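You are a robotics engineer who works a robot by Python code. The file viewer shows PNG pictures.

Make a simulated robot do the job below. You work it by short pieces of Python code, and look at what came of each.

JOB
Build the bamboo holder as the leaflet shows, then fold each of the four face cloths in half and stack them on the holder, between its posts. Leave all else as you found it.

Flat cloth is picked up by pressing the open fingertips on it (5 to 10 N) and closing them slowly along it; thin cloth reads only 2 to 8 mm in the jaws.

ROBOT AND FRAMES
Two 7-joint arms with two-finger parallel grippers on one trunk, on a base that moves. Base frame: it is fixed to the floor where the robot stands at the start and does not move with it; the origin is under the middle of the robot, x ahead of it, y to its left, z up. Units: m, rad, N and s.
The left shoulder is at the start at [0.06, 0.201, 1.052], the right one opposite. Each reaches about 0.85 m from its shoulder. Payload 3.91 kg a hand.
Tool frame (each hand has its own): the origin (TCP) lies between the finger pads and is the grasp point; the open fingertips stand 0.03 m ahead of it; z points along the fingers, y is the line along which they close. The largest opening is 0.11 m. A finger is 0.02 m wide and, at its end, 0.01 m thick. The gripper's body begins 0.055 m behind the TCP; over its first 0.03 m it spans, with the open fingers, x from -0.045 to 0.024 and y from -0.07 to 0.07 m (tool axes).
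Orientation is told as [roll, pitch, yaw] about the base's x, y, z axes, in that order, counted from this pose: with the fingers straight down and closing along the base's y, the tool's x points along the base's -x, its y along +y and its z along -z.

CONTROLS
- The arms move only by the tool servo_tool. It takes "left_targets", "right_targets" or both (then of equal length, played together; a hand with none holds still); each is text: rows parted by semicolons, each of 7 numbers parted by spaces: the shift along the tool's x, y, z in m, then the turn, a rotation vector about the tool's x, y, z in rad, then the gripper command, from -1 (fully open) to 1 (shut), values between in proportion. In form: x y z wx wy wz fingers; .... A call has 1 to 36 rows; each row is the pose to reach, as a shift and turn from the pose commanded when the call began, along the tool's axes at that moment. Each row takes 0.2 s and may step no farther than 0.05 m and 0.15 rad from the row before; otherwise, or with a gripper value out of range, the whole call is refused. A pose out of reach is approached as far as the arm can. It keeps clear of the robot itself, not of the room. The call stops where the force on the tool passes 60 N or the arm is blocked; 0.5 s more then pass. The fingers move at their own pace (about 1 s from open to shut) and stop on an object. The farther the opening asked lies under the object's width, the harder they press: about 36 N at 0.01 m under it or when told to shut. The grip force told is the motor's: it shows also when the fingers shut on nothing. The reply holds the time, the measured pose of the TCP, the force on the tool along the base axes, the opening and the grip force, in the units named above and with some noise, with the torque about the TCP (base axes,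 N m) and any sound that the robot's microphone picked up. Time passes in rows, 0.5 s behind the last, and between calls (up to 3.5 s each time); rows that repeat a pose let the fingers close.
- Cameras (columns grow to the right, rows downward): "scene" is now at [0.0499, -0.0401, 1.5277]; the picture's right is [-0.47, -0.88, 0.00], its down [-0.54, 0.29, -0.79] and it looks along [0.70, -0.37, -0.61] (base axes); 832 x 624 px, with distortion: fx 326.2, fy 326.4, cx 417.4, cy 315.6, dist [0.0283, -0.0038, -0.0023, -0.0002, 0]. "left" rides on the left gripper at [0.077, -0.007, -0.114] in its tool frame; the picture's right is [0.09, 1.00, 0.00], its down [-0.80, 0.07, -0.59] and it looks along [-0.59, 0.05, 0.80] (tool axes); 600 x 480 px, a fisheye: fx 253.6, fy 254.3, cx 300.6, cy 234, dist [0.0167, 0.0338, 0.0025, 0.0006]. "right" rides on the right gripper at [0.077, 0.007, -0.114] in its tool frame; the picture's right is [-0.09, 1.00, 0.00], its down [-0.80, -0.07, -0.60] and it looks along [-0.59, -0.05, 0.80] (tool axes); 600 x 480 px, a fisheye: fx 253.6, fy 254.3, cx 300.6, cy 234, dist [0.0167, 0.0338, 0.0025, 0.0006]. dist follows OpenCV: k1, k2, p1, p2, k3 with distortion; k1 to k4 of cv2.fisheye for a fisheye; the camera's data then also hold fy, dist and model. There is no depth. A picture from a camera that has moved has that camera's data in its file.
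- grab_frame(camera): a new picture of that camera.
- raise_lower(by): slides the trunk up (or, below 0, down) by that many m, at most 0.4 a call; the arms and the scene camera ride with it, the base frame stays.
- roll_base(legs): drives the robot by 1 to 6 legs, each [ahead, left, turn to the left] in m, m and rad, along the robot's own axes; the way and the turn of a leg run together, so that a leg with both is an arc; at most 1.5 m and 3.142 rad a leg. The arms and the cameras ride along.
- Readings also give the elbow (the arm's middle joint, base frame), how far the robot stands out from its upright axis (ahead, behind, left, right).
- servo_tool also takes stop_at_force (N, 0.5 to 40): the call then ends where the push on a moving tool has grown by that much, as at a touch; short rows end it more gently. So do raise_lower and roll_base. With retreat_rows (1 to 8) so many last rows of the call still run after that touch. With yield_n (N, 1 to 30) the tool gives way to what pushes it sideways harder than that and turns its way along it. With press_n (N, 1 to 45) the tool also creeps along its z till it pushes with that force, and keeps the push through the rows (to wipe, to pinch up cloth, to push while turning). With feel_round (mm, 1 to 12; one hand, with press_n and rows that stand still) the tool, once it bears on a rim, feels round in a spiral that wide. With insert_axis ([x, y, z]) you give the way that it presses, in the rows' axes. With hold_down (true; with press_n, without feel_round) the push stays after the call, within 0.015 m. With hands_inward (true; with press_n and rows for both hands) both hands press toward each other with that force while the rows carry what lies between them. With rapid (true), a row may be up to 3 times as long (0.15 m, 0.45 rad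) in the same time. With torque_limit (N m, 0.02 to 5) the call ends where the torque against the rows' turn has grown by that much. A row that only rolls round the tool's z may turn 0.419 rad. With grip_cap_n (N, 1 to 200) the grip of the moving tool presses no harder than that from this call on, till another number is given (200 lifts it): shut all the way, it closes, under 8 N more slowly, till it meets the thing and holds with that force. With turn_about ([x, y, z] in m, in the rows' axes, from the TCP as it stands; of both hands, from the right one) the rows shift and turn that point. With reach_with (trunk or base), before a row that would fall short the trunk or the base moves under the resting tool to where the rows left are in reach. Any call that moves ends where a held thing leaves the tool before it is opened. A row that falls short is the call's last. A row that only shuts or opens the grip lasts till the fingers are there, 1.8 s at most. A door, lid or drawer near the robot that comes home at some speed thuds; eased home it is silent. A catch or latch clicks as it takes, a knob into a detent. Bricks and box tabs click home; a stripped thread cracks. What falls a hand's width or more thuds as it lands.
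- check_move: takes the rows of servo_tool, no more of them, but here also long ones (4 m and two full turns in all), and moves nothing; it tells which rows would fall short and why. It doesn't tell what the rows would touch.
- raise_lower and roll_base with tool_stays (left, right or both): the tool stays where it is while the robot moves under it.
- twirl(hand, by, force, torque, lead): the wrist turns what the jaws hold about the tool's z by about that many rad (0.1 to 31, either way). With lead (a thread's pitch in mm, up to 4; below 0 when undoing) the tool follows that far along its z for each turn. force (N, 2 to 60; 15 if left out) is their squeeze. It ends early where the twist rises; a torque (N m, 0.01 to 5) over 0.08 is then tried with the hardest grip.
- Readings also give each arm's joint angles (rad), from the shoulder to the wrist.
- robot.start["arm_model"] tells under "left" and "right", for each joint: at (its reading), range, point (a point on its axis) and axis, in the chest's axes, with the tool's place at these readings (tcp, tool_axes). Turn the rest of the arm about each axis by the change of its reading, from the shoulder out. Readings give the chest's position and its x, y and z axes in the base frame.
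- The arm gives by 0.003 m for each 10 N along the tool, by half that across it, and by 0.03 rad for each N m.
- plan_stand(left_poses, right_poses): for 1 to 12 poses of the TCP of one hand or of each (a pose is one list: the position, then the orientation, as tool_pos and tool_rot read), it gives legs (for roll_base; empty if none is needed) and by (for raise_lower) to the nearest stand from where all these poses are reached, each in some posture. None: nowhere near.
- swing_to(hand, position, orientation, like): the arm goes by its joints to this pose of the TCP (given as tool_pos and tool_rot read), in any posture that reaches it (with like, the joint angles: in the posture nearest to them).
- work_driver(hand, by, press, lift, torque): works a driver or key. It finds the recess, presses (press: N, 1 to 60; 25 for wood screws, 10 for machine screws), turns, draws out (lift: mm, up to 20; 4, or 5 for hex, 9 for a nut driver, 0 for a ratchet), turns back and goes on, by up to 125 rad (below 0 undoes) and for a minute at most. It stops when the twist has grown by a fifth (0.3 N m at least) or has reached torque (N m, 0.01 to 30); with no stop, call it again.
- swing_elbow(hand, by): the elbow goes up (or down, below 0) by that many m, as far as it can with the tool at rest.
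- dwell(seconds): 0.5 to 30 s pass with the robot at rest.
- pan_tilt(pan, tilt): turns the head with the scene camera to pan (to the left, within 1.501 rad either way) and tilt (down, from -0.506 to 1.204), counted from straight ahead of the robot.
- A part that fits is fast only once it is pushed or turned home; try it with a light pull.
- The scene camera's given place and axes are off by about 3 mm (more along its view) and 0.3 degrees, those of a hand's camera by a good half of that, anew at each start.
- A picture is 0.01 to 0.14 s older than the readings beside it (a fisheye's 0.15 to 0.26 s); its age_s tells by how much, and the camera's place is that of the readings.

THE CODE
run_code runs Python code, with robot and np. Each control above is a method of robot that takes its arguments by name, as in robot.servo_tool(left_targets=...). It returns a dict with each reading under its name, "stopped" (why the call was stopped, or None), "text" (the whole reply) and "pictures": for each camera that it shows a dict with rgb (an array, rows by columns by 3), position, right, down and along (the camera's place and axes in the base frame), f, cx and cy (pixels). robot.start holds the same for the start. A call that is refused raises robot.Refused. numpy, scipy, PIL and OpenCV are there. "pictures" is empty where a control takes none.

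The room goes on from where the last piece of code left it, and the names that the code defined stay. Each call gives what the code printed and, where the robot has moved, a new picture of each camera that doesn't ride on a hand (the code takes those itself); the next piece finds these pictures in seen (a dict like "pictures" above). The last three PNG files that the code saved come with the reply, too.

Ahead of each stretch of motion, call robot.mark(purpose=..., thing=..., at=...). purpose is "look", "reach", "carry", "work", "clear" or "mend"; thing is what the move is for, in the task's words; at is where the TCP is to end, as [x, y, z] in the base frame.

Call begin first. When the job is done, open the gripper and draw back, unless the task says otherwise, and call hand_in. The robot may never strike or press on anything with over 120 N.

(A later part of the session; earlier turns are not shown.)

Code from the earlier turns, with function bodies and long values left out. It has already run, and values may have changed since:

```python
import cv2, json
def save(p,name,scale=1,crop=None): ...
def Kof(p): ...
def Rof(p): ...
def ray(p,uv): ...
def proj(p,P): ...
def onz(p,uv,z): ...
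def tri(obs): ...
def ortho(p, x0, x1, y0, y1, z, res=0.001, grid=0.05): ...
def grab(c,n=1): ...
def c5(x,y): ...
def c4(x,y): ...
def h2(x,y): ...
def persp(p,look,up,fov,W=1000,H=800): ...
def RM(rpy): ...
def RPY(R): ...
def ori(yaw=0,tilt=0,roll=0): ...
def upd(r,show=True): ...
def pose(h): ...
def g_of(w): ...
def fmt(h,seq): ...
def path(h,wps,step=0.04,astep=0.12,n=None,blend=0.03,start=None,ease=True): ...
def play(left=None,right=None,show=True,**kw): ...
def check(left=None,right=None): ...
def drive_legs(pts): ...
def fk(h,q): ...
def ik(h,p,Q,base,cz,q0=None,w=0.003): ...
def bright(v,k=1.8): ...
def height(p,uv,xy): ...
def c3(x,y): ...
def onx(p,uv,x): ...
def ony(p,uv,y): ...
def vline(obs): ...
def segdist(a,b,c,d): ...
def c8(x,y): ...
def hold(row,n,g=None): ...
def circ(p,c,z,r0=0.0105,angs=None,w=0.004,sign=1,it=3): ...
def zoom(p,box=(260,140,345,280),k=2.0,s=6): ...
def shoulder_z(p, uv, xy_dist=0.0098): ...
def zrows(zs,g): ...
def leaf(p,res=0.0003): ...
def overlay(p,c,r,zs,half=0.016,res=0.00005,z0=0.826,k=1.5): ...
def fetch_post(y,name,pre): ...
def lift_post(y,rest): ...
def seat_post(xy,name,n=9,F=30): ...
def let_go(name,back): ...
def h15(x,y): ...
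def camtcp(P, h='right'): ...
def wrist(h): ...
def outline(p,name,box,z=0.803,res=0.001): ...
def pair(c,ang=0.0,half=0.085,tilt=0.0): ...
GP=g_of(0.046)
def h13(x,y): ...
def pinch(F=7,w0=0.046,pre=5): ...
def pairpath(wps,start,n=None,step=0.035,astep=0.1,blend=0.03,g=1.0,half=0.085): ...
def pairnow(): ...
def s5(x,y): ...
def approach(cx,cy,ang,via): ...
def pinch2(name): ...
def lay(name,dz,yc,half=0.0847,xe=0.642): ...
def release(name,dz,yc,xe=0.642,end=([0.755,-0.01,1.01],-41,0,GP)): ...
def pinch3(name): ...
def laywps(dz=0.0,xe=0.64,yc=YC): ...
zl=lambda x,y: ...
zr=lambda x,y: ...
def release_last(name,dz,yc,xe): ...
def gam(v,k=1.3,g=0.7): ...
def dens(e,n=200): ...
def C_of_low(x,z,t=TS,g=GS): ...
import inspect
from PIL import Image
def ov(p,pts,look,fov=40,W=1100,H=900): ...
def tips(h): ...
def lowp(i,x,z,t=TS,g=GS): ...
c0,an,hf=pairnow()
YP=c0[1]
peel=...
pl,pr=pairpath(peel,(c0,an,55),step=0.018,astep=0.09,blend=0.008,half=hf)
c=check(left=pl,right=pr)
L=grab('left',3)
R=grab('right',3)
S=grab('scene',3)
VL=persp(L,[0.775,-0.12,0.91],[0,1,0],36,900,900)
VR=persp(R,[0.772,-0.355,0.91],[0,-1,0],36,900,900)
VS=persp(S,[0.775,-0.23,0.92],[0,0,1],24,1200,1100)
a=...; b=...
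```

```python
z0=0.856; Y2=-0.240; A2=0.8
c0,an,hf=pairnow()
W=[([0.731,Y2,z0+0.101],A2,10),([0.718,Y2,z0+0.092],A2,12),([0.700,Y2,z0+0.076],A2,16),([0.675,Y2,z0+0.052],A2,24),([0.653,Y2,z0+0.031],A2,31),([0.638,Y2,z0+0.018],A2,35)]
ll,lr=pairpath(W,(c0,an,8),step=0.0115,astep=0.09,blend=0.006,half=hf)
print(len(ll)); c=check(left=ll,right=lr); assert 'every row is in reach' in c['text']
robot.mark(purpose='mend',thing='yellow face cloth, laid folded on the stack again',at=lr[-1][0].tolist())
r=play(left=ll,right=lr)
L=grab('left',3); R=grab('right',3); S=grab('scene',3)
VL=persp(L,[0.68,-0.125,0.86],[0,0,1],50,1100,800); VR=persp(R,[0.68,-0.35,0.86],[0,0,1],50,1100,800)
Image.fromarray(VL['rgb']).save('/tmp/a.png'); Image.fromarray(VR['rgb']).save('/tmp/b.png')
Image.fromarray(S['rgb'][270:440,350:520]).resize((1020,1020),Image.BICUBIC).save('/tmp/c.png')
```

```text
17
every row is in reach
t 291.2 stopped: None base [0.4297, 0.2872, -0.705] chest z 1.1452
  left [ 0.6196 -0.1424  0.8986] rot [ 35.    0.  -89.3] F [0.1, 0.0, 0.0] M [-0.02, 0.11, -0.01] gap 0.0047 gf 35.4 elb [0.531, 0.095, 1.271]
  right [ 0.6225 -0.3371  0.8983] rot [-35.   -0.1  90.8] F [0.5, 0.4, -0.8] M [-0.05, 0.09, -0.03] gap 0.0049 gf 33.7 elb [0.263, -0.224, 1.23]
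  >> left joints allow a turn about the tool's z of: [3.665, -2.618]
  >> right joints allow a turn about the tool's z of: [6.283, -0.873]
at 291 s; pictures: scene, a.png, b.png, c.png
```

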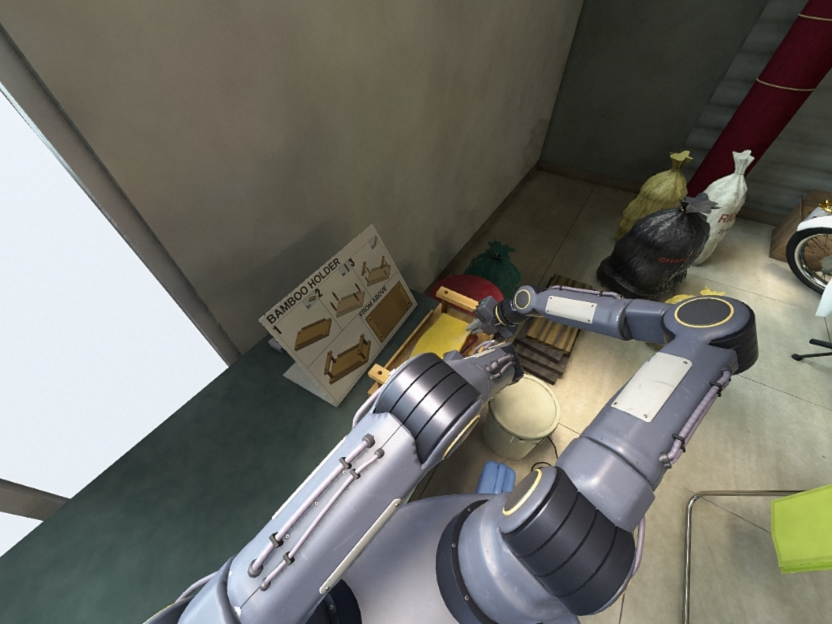

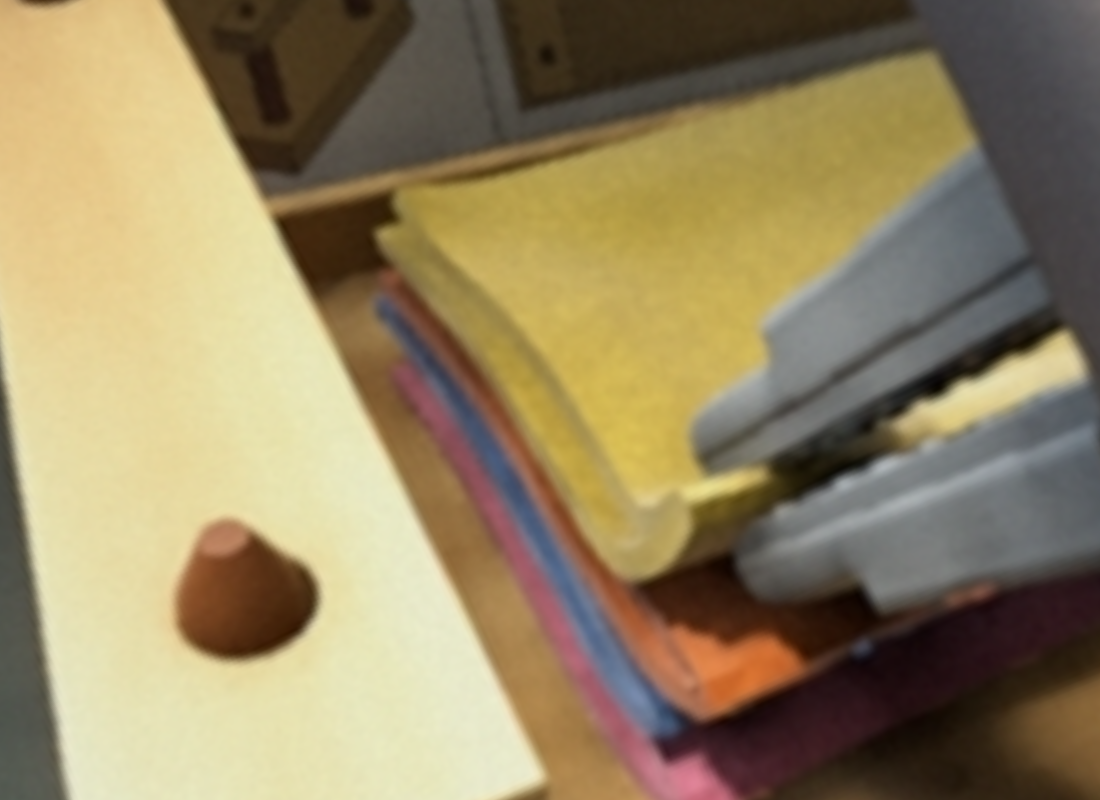

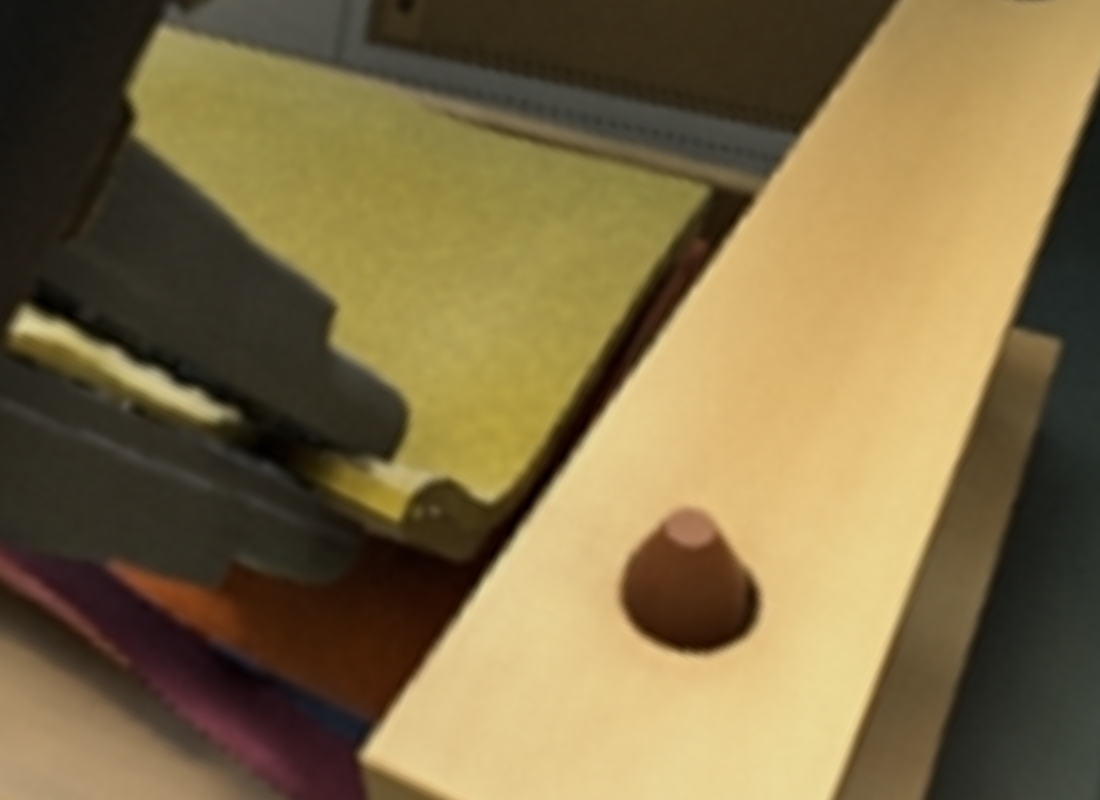

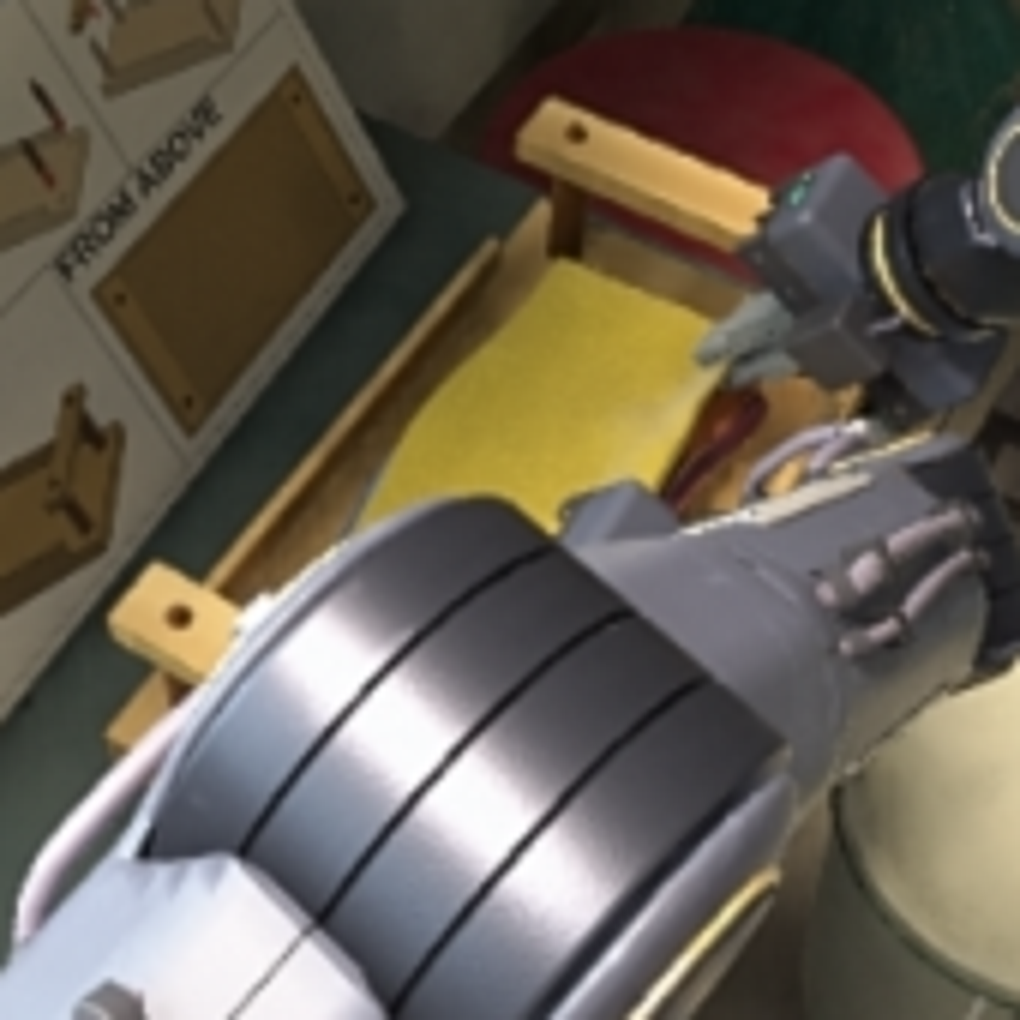

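```python
for nm,px,z in (('yel top',(397,195),0.868),('yel low',(378,237),0.861),('orange',(382,282),0.852),('blue',(378,305),0.843),('pink',(393,375),0.831)):
    print(nm,np.round(onz(VL,px,z)[0],4),np.round(ony(VL,px,-0.116)[0],4))
for nm,px,z in (('yel top',(710,190),0.866),('orange',(703,245),0.853)):
    print(nm,np.round(onz(VR,px,z)[0],4),np.round(ony(VR,px,-0.356)[0],4))
V1=persp(L,[0.72,-0.118,0.855],[0,0,1],18,900,900); V2=persp(R,[0.72,-0.355,0.86],[0,0,1],18,900,900)
Image.fromarray(np.hstack([V1['rgb'],V2['rgb']])).save('/tmp/a.png')
print(pairnow())
```

```text
yel top [ 0.7381 -0.1191  0.868 ] [ 0.7271 -0.116   0.8749]
yel low [ 0.7361 -0.114   0.861 ] [ 0.7439 -0.116   0.8558]
orange [ 0.734  -0.1132  0.852 ] [ 0.7448 -0.116   0.8441]
blue [ 0.7389 -0.1131  0.843 ] [ 0.7505 -0.116   0.8342]
pink [ 0.7305 -0.1123  0.831 ] [ 0.7446 -0.116   0.8189]
yel top [ 0.7424 -0.3531  0.866 ] [ 0.7334 -0.356   0.8718]
orange [ 0.7426 -0.3528  0.853 ] [ 0.7327 -0.356   0.8601]
(array([ 0.6383, -0.2395,  0.8739]), np.float64(0.8533739850350015), np.float64(0.09731562550968459))
at 291 s; pictures: a.png
```

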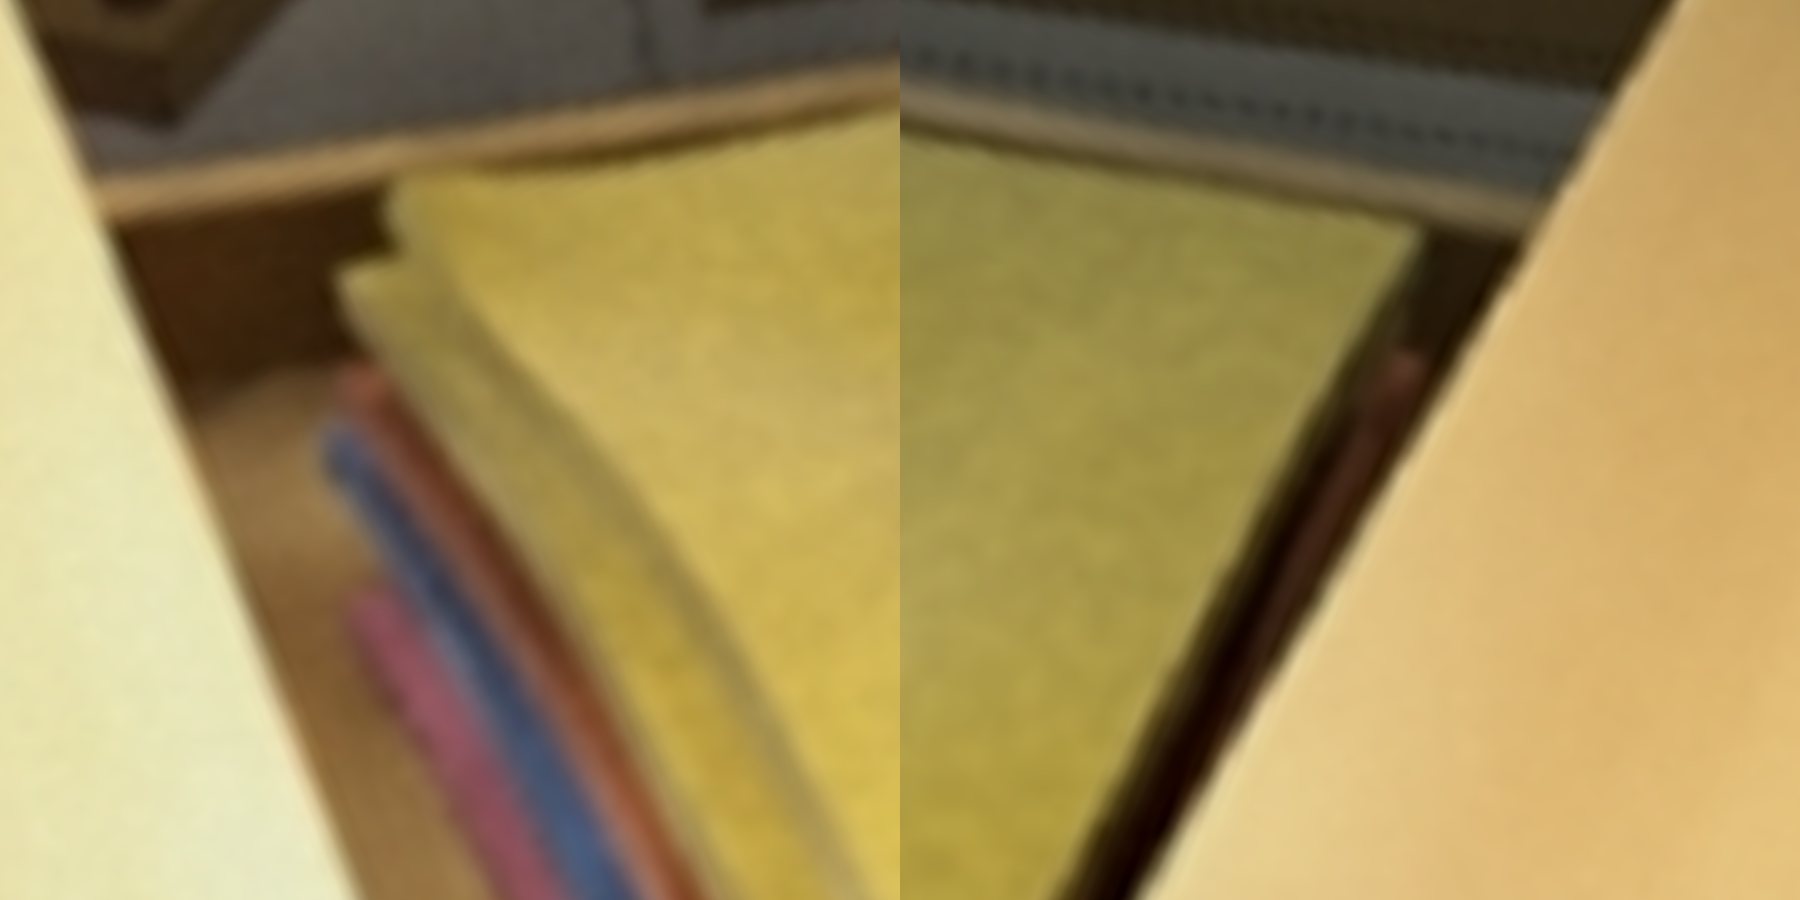

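```python
GRL=g_of(0.02); xe=0.638; z=z0+0.018
end=([0.665,-0.238,1.05],0,5,-1.0)
robot.mark(purpose='clear',thing='yellow face cloth',at=pair(end[0],end[1],hf,end[2])[1][0].tolist())
w=[([xe,Y2,z+0.004],A2,35,GRL),([xe,Y2,z+0.005],A2,35,GRL)]
LL=[];RR=[]
for x in w:
    a,b=pairpath([x],x,n=1,half=hf); LL+=a;RR+=b
a,b=pairpath([([xe-0.018,Y2,z+0.035],A2,35,GRL),([xe-0.005,Y2,z+0.095],A2,22,GP),end],w[-1],step=0.03,astep=0.11,blend=0.012,half=hf)
LL+=a;RR+=b
c=check(left=LL,right=RR); assert 'every row is in reach' in c['text']
r=play(left=LL,right=RR)
L=grab('left',3); R=grab('right',3); S=grab('scene',3)
a=ortho(L,0.57,0.80,-0.25,-0.04,0.862,0.00025,0.02); b=ortho(R,0.57,0.80,-0.43,-0.22,0.862,0.00025,0.02)
Image.fromarray(np.hstack([a,b])).save('/tmp/a.png')
Image.fromarray(np.hstack([L['rgb'],R['rgb']])).resize((1800,720),Image.BICUBIC).save('/tmp/b.png')
Image.fromarray(S['rgb'][270:440,350:520]).resize((1020,1020),Image.BICUBIC).save('/tmp/c.png')
```

```text
every row is in reach
t 294.3 stopped: None base [0.4297, 0.2872, -0.705] chest z 1.1449
  left [ 0.662  -0.1406  1.0792] rot [  5.1   0.1 -89.9] F [-0.1, 0.2, 0.1] M [-0.03, -0.01, -0.01] gap 0.1098 gf 0.0 elb [0.661, 0.16, 1.378]
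  right [ 0.6625 -0.3357  1.08  ] rot [-5.1  0.  90.2] F [0.3, -0.2, -0.4] M [0.02, 0.04, 0.0] gap 0.1098 gf 0.1 elb [0.373, -0.185, 1.336]
  >> left joints allow a turn about the tool's z of: [3.316, -3.491]
  >> right joints allow a turn about the tool's z of: [5.76, -1.047]
at 294 s; pictures: scene, a.png, b.png, c.png
```

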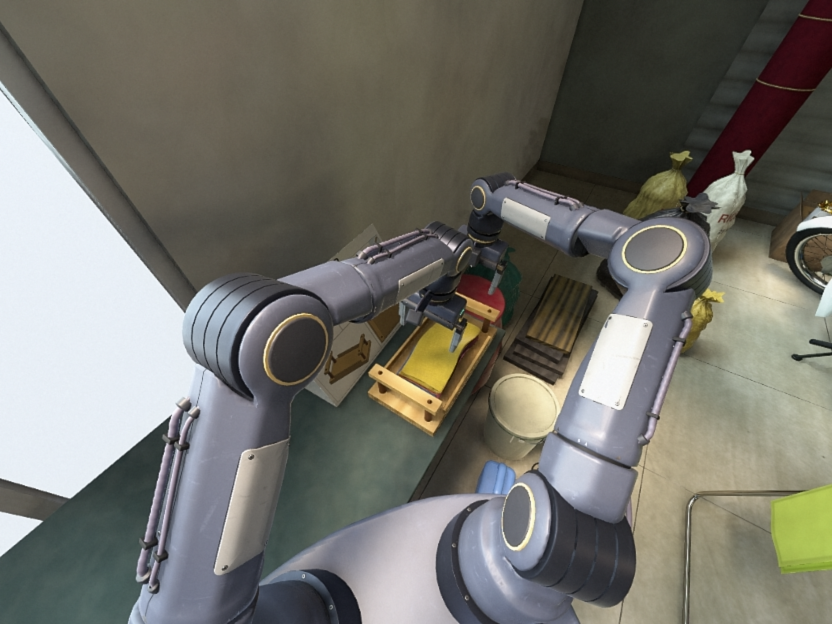

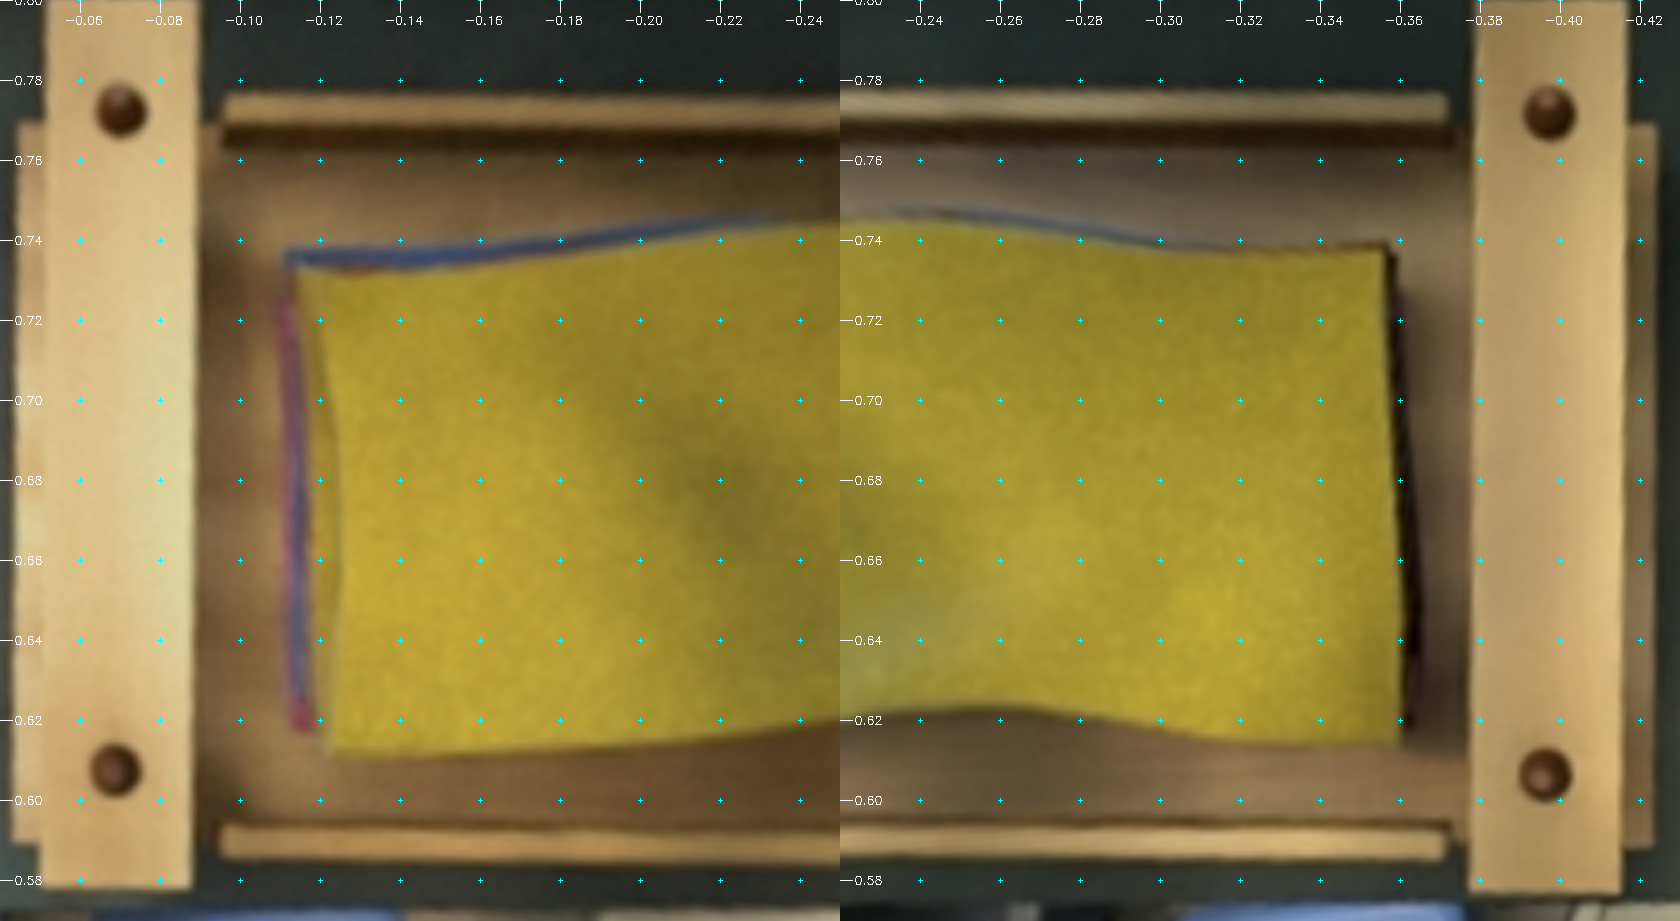

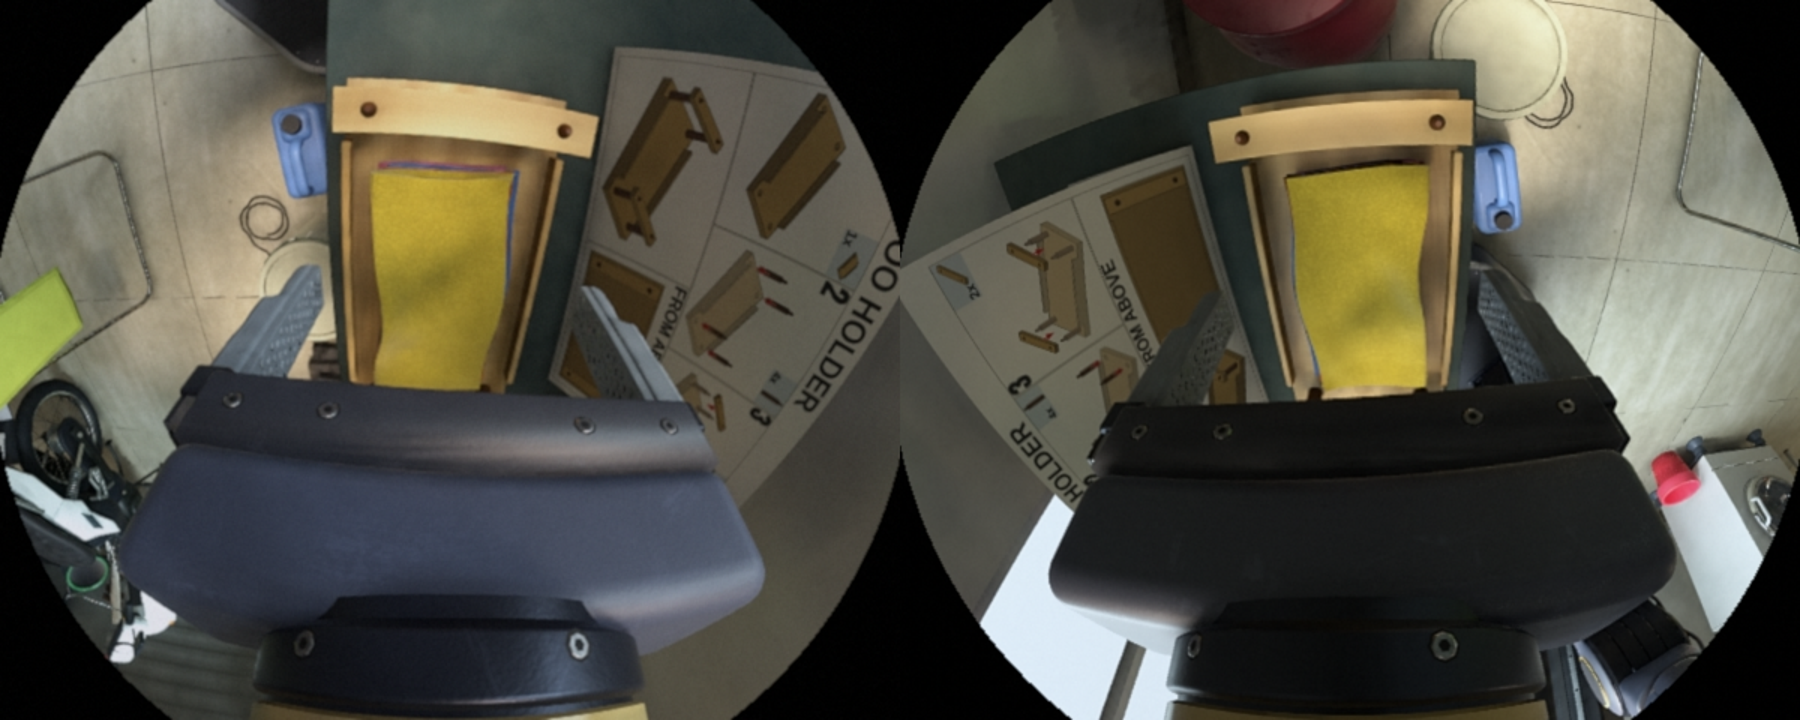

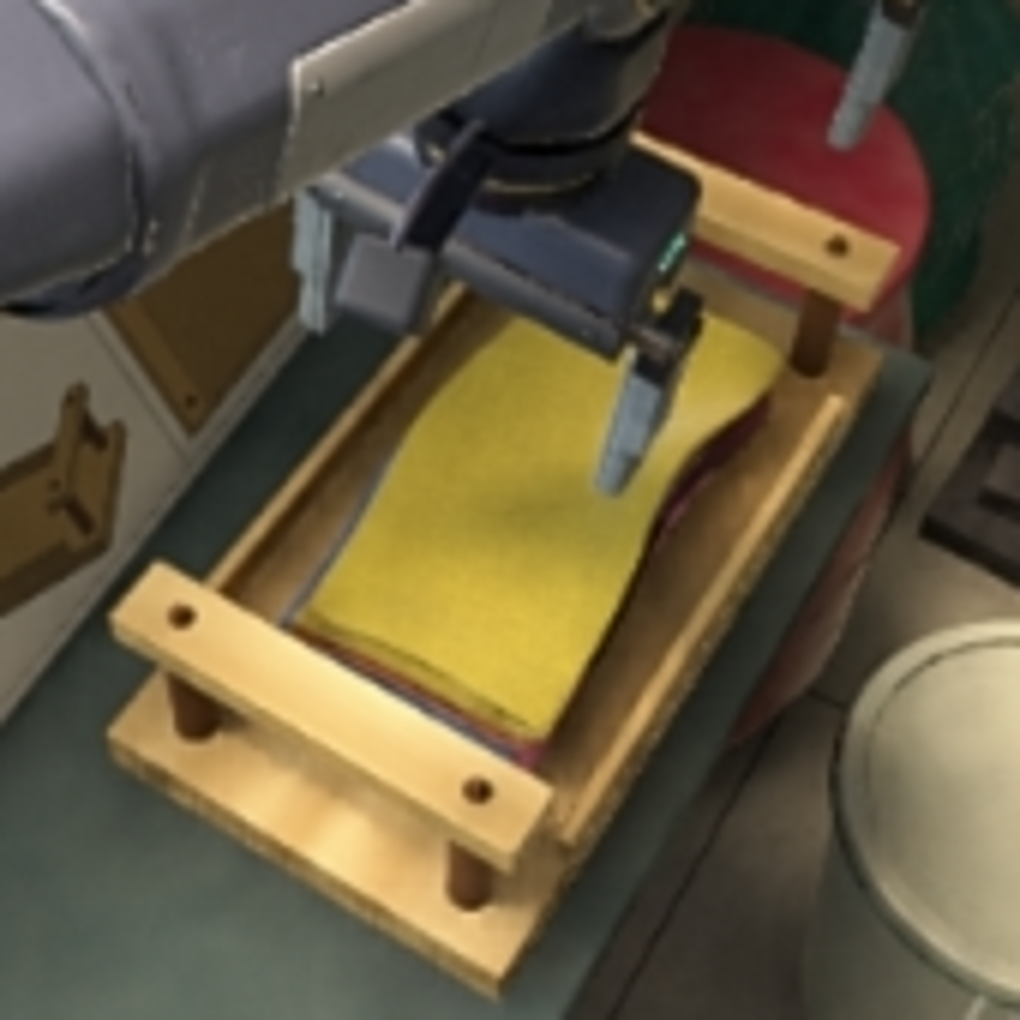

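```python
VS=persp(S,[0.66,-0.235,0.86],[0,0,1],17,1300,1300)
Image.fromarray(VS['rgb']).save('/tmp/a.png')
# near edge of the yellow cloth: rays from the left hand camera (which looks almost straight down on it) against the scene picture
def ymask(im):
    im=im.astype(float); return (im[...,1]>0.72*im[...,0])&(im[...,2]<0.62*im[...,1])&(im[...,1]>90)
res=0.0005
out=[]
im=VS['rgb'].copy()
for y in np.arange(-0.13,-0.36,-0.015):
    for z,col in ((0.865,(0,255,255)),(0.875,(255,0,0)),(0.885,(0,0,255))):
        cam=L if y>-0.24 else R
        xs=np.arange(0.595,0.65,0.0005); uv=proj(cam,np.c_[xs,np.full(xs.size,y),np.full(xs.size,z)]).astype(np.float32)
        px=cv2.remap(cam['rgb'],uv[:,0][None],uv[:,1][None],cv2.INTER_LINEAR)[0].astype(float)
        g=px[:,1]-px[:,2]; th=(g[-10:].mean()+g[8:16].mean())/2; i=np.where(g<th)[0].max()
        u=proj(VS,np.array([[xs[i],y,z]]))[0]; cv2.circle(im,(int(u[0]),int(u[1])),3,col,-1)
Image.fromarray(im).save('/tmp/a.png')
```

```text
at 294 s; pictures: a.png
```

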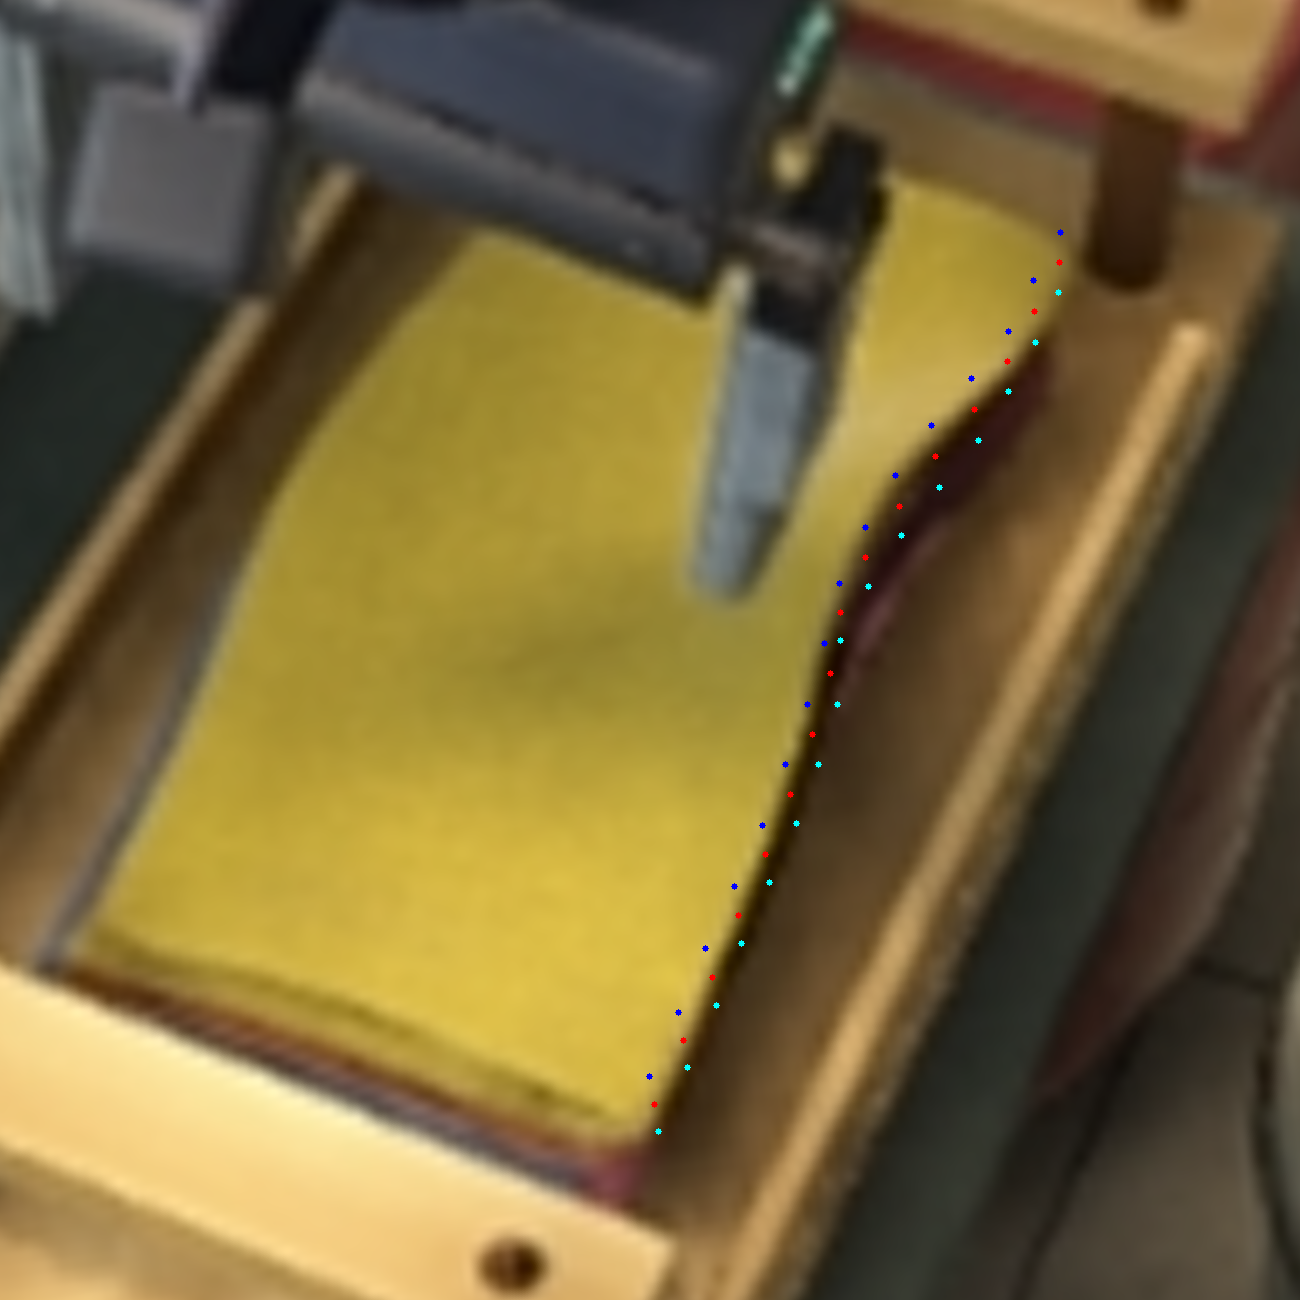

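Request:
hand_in()

```text
Handed in.
```

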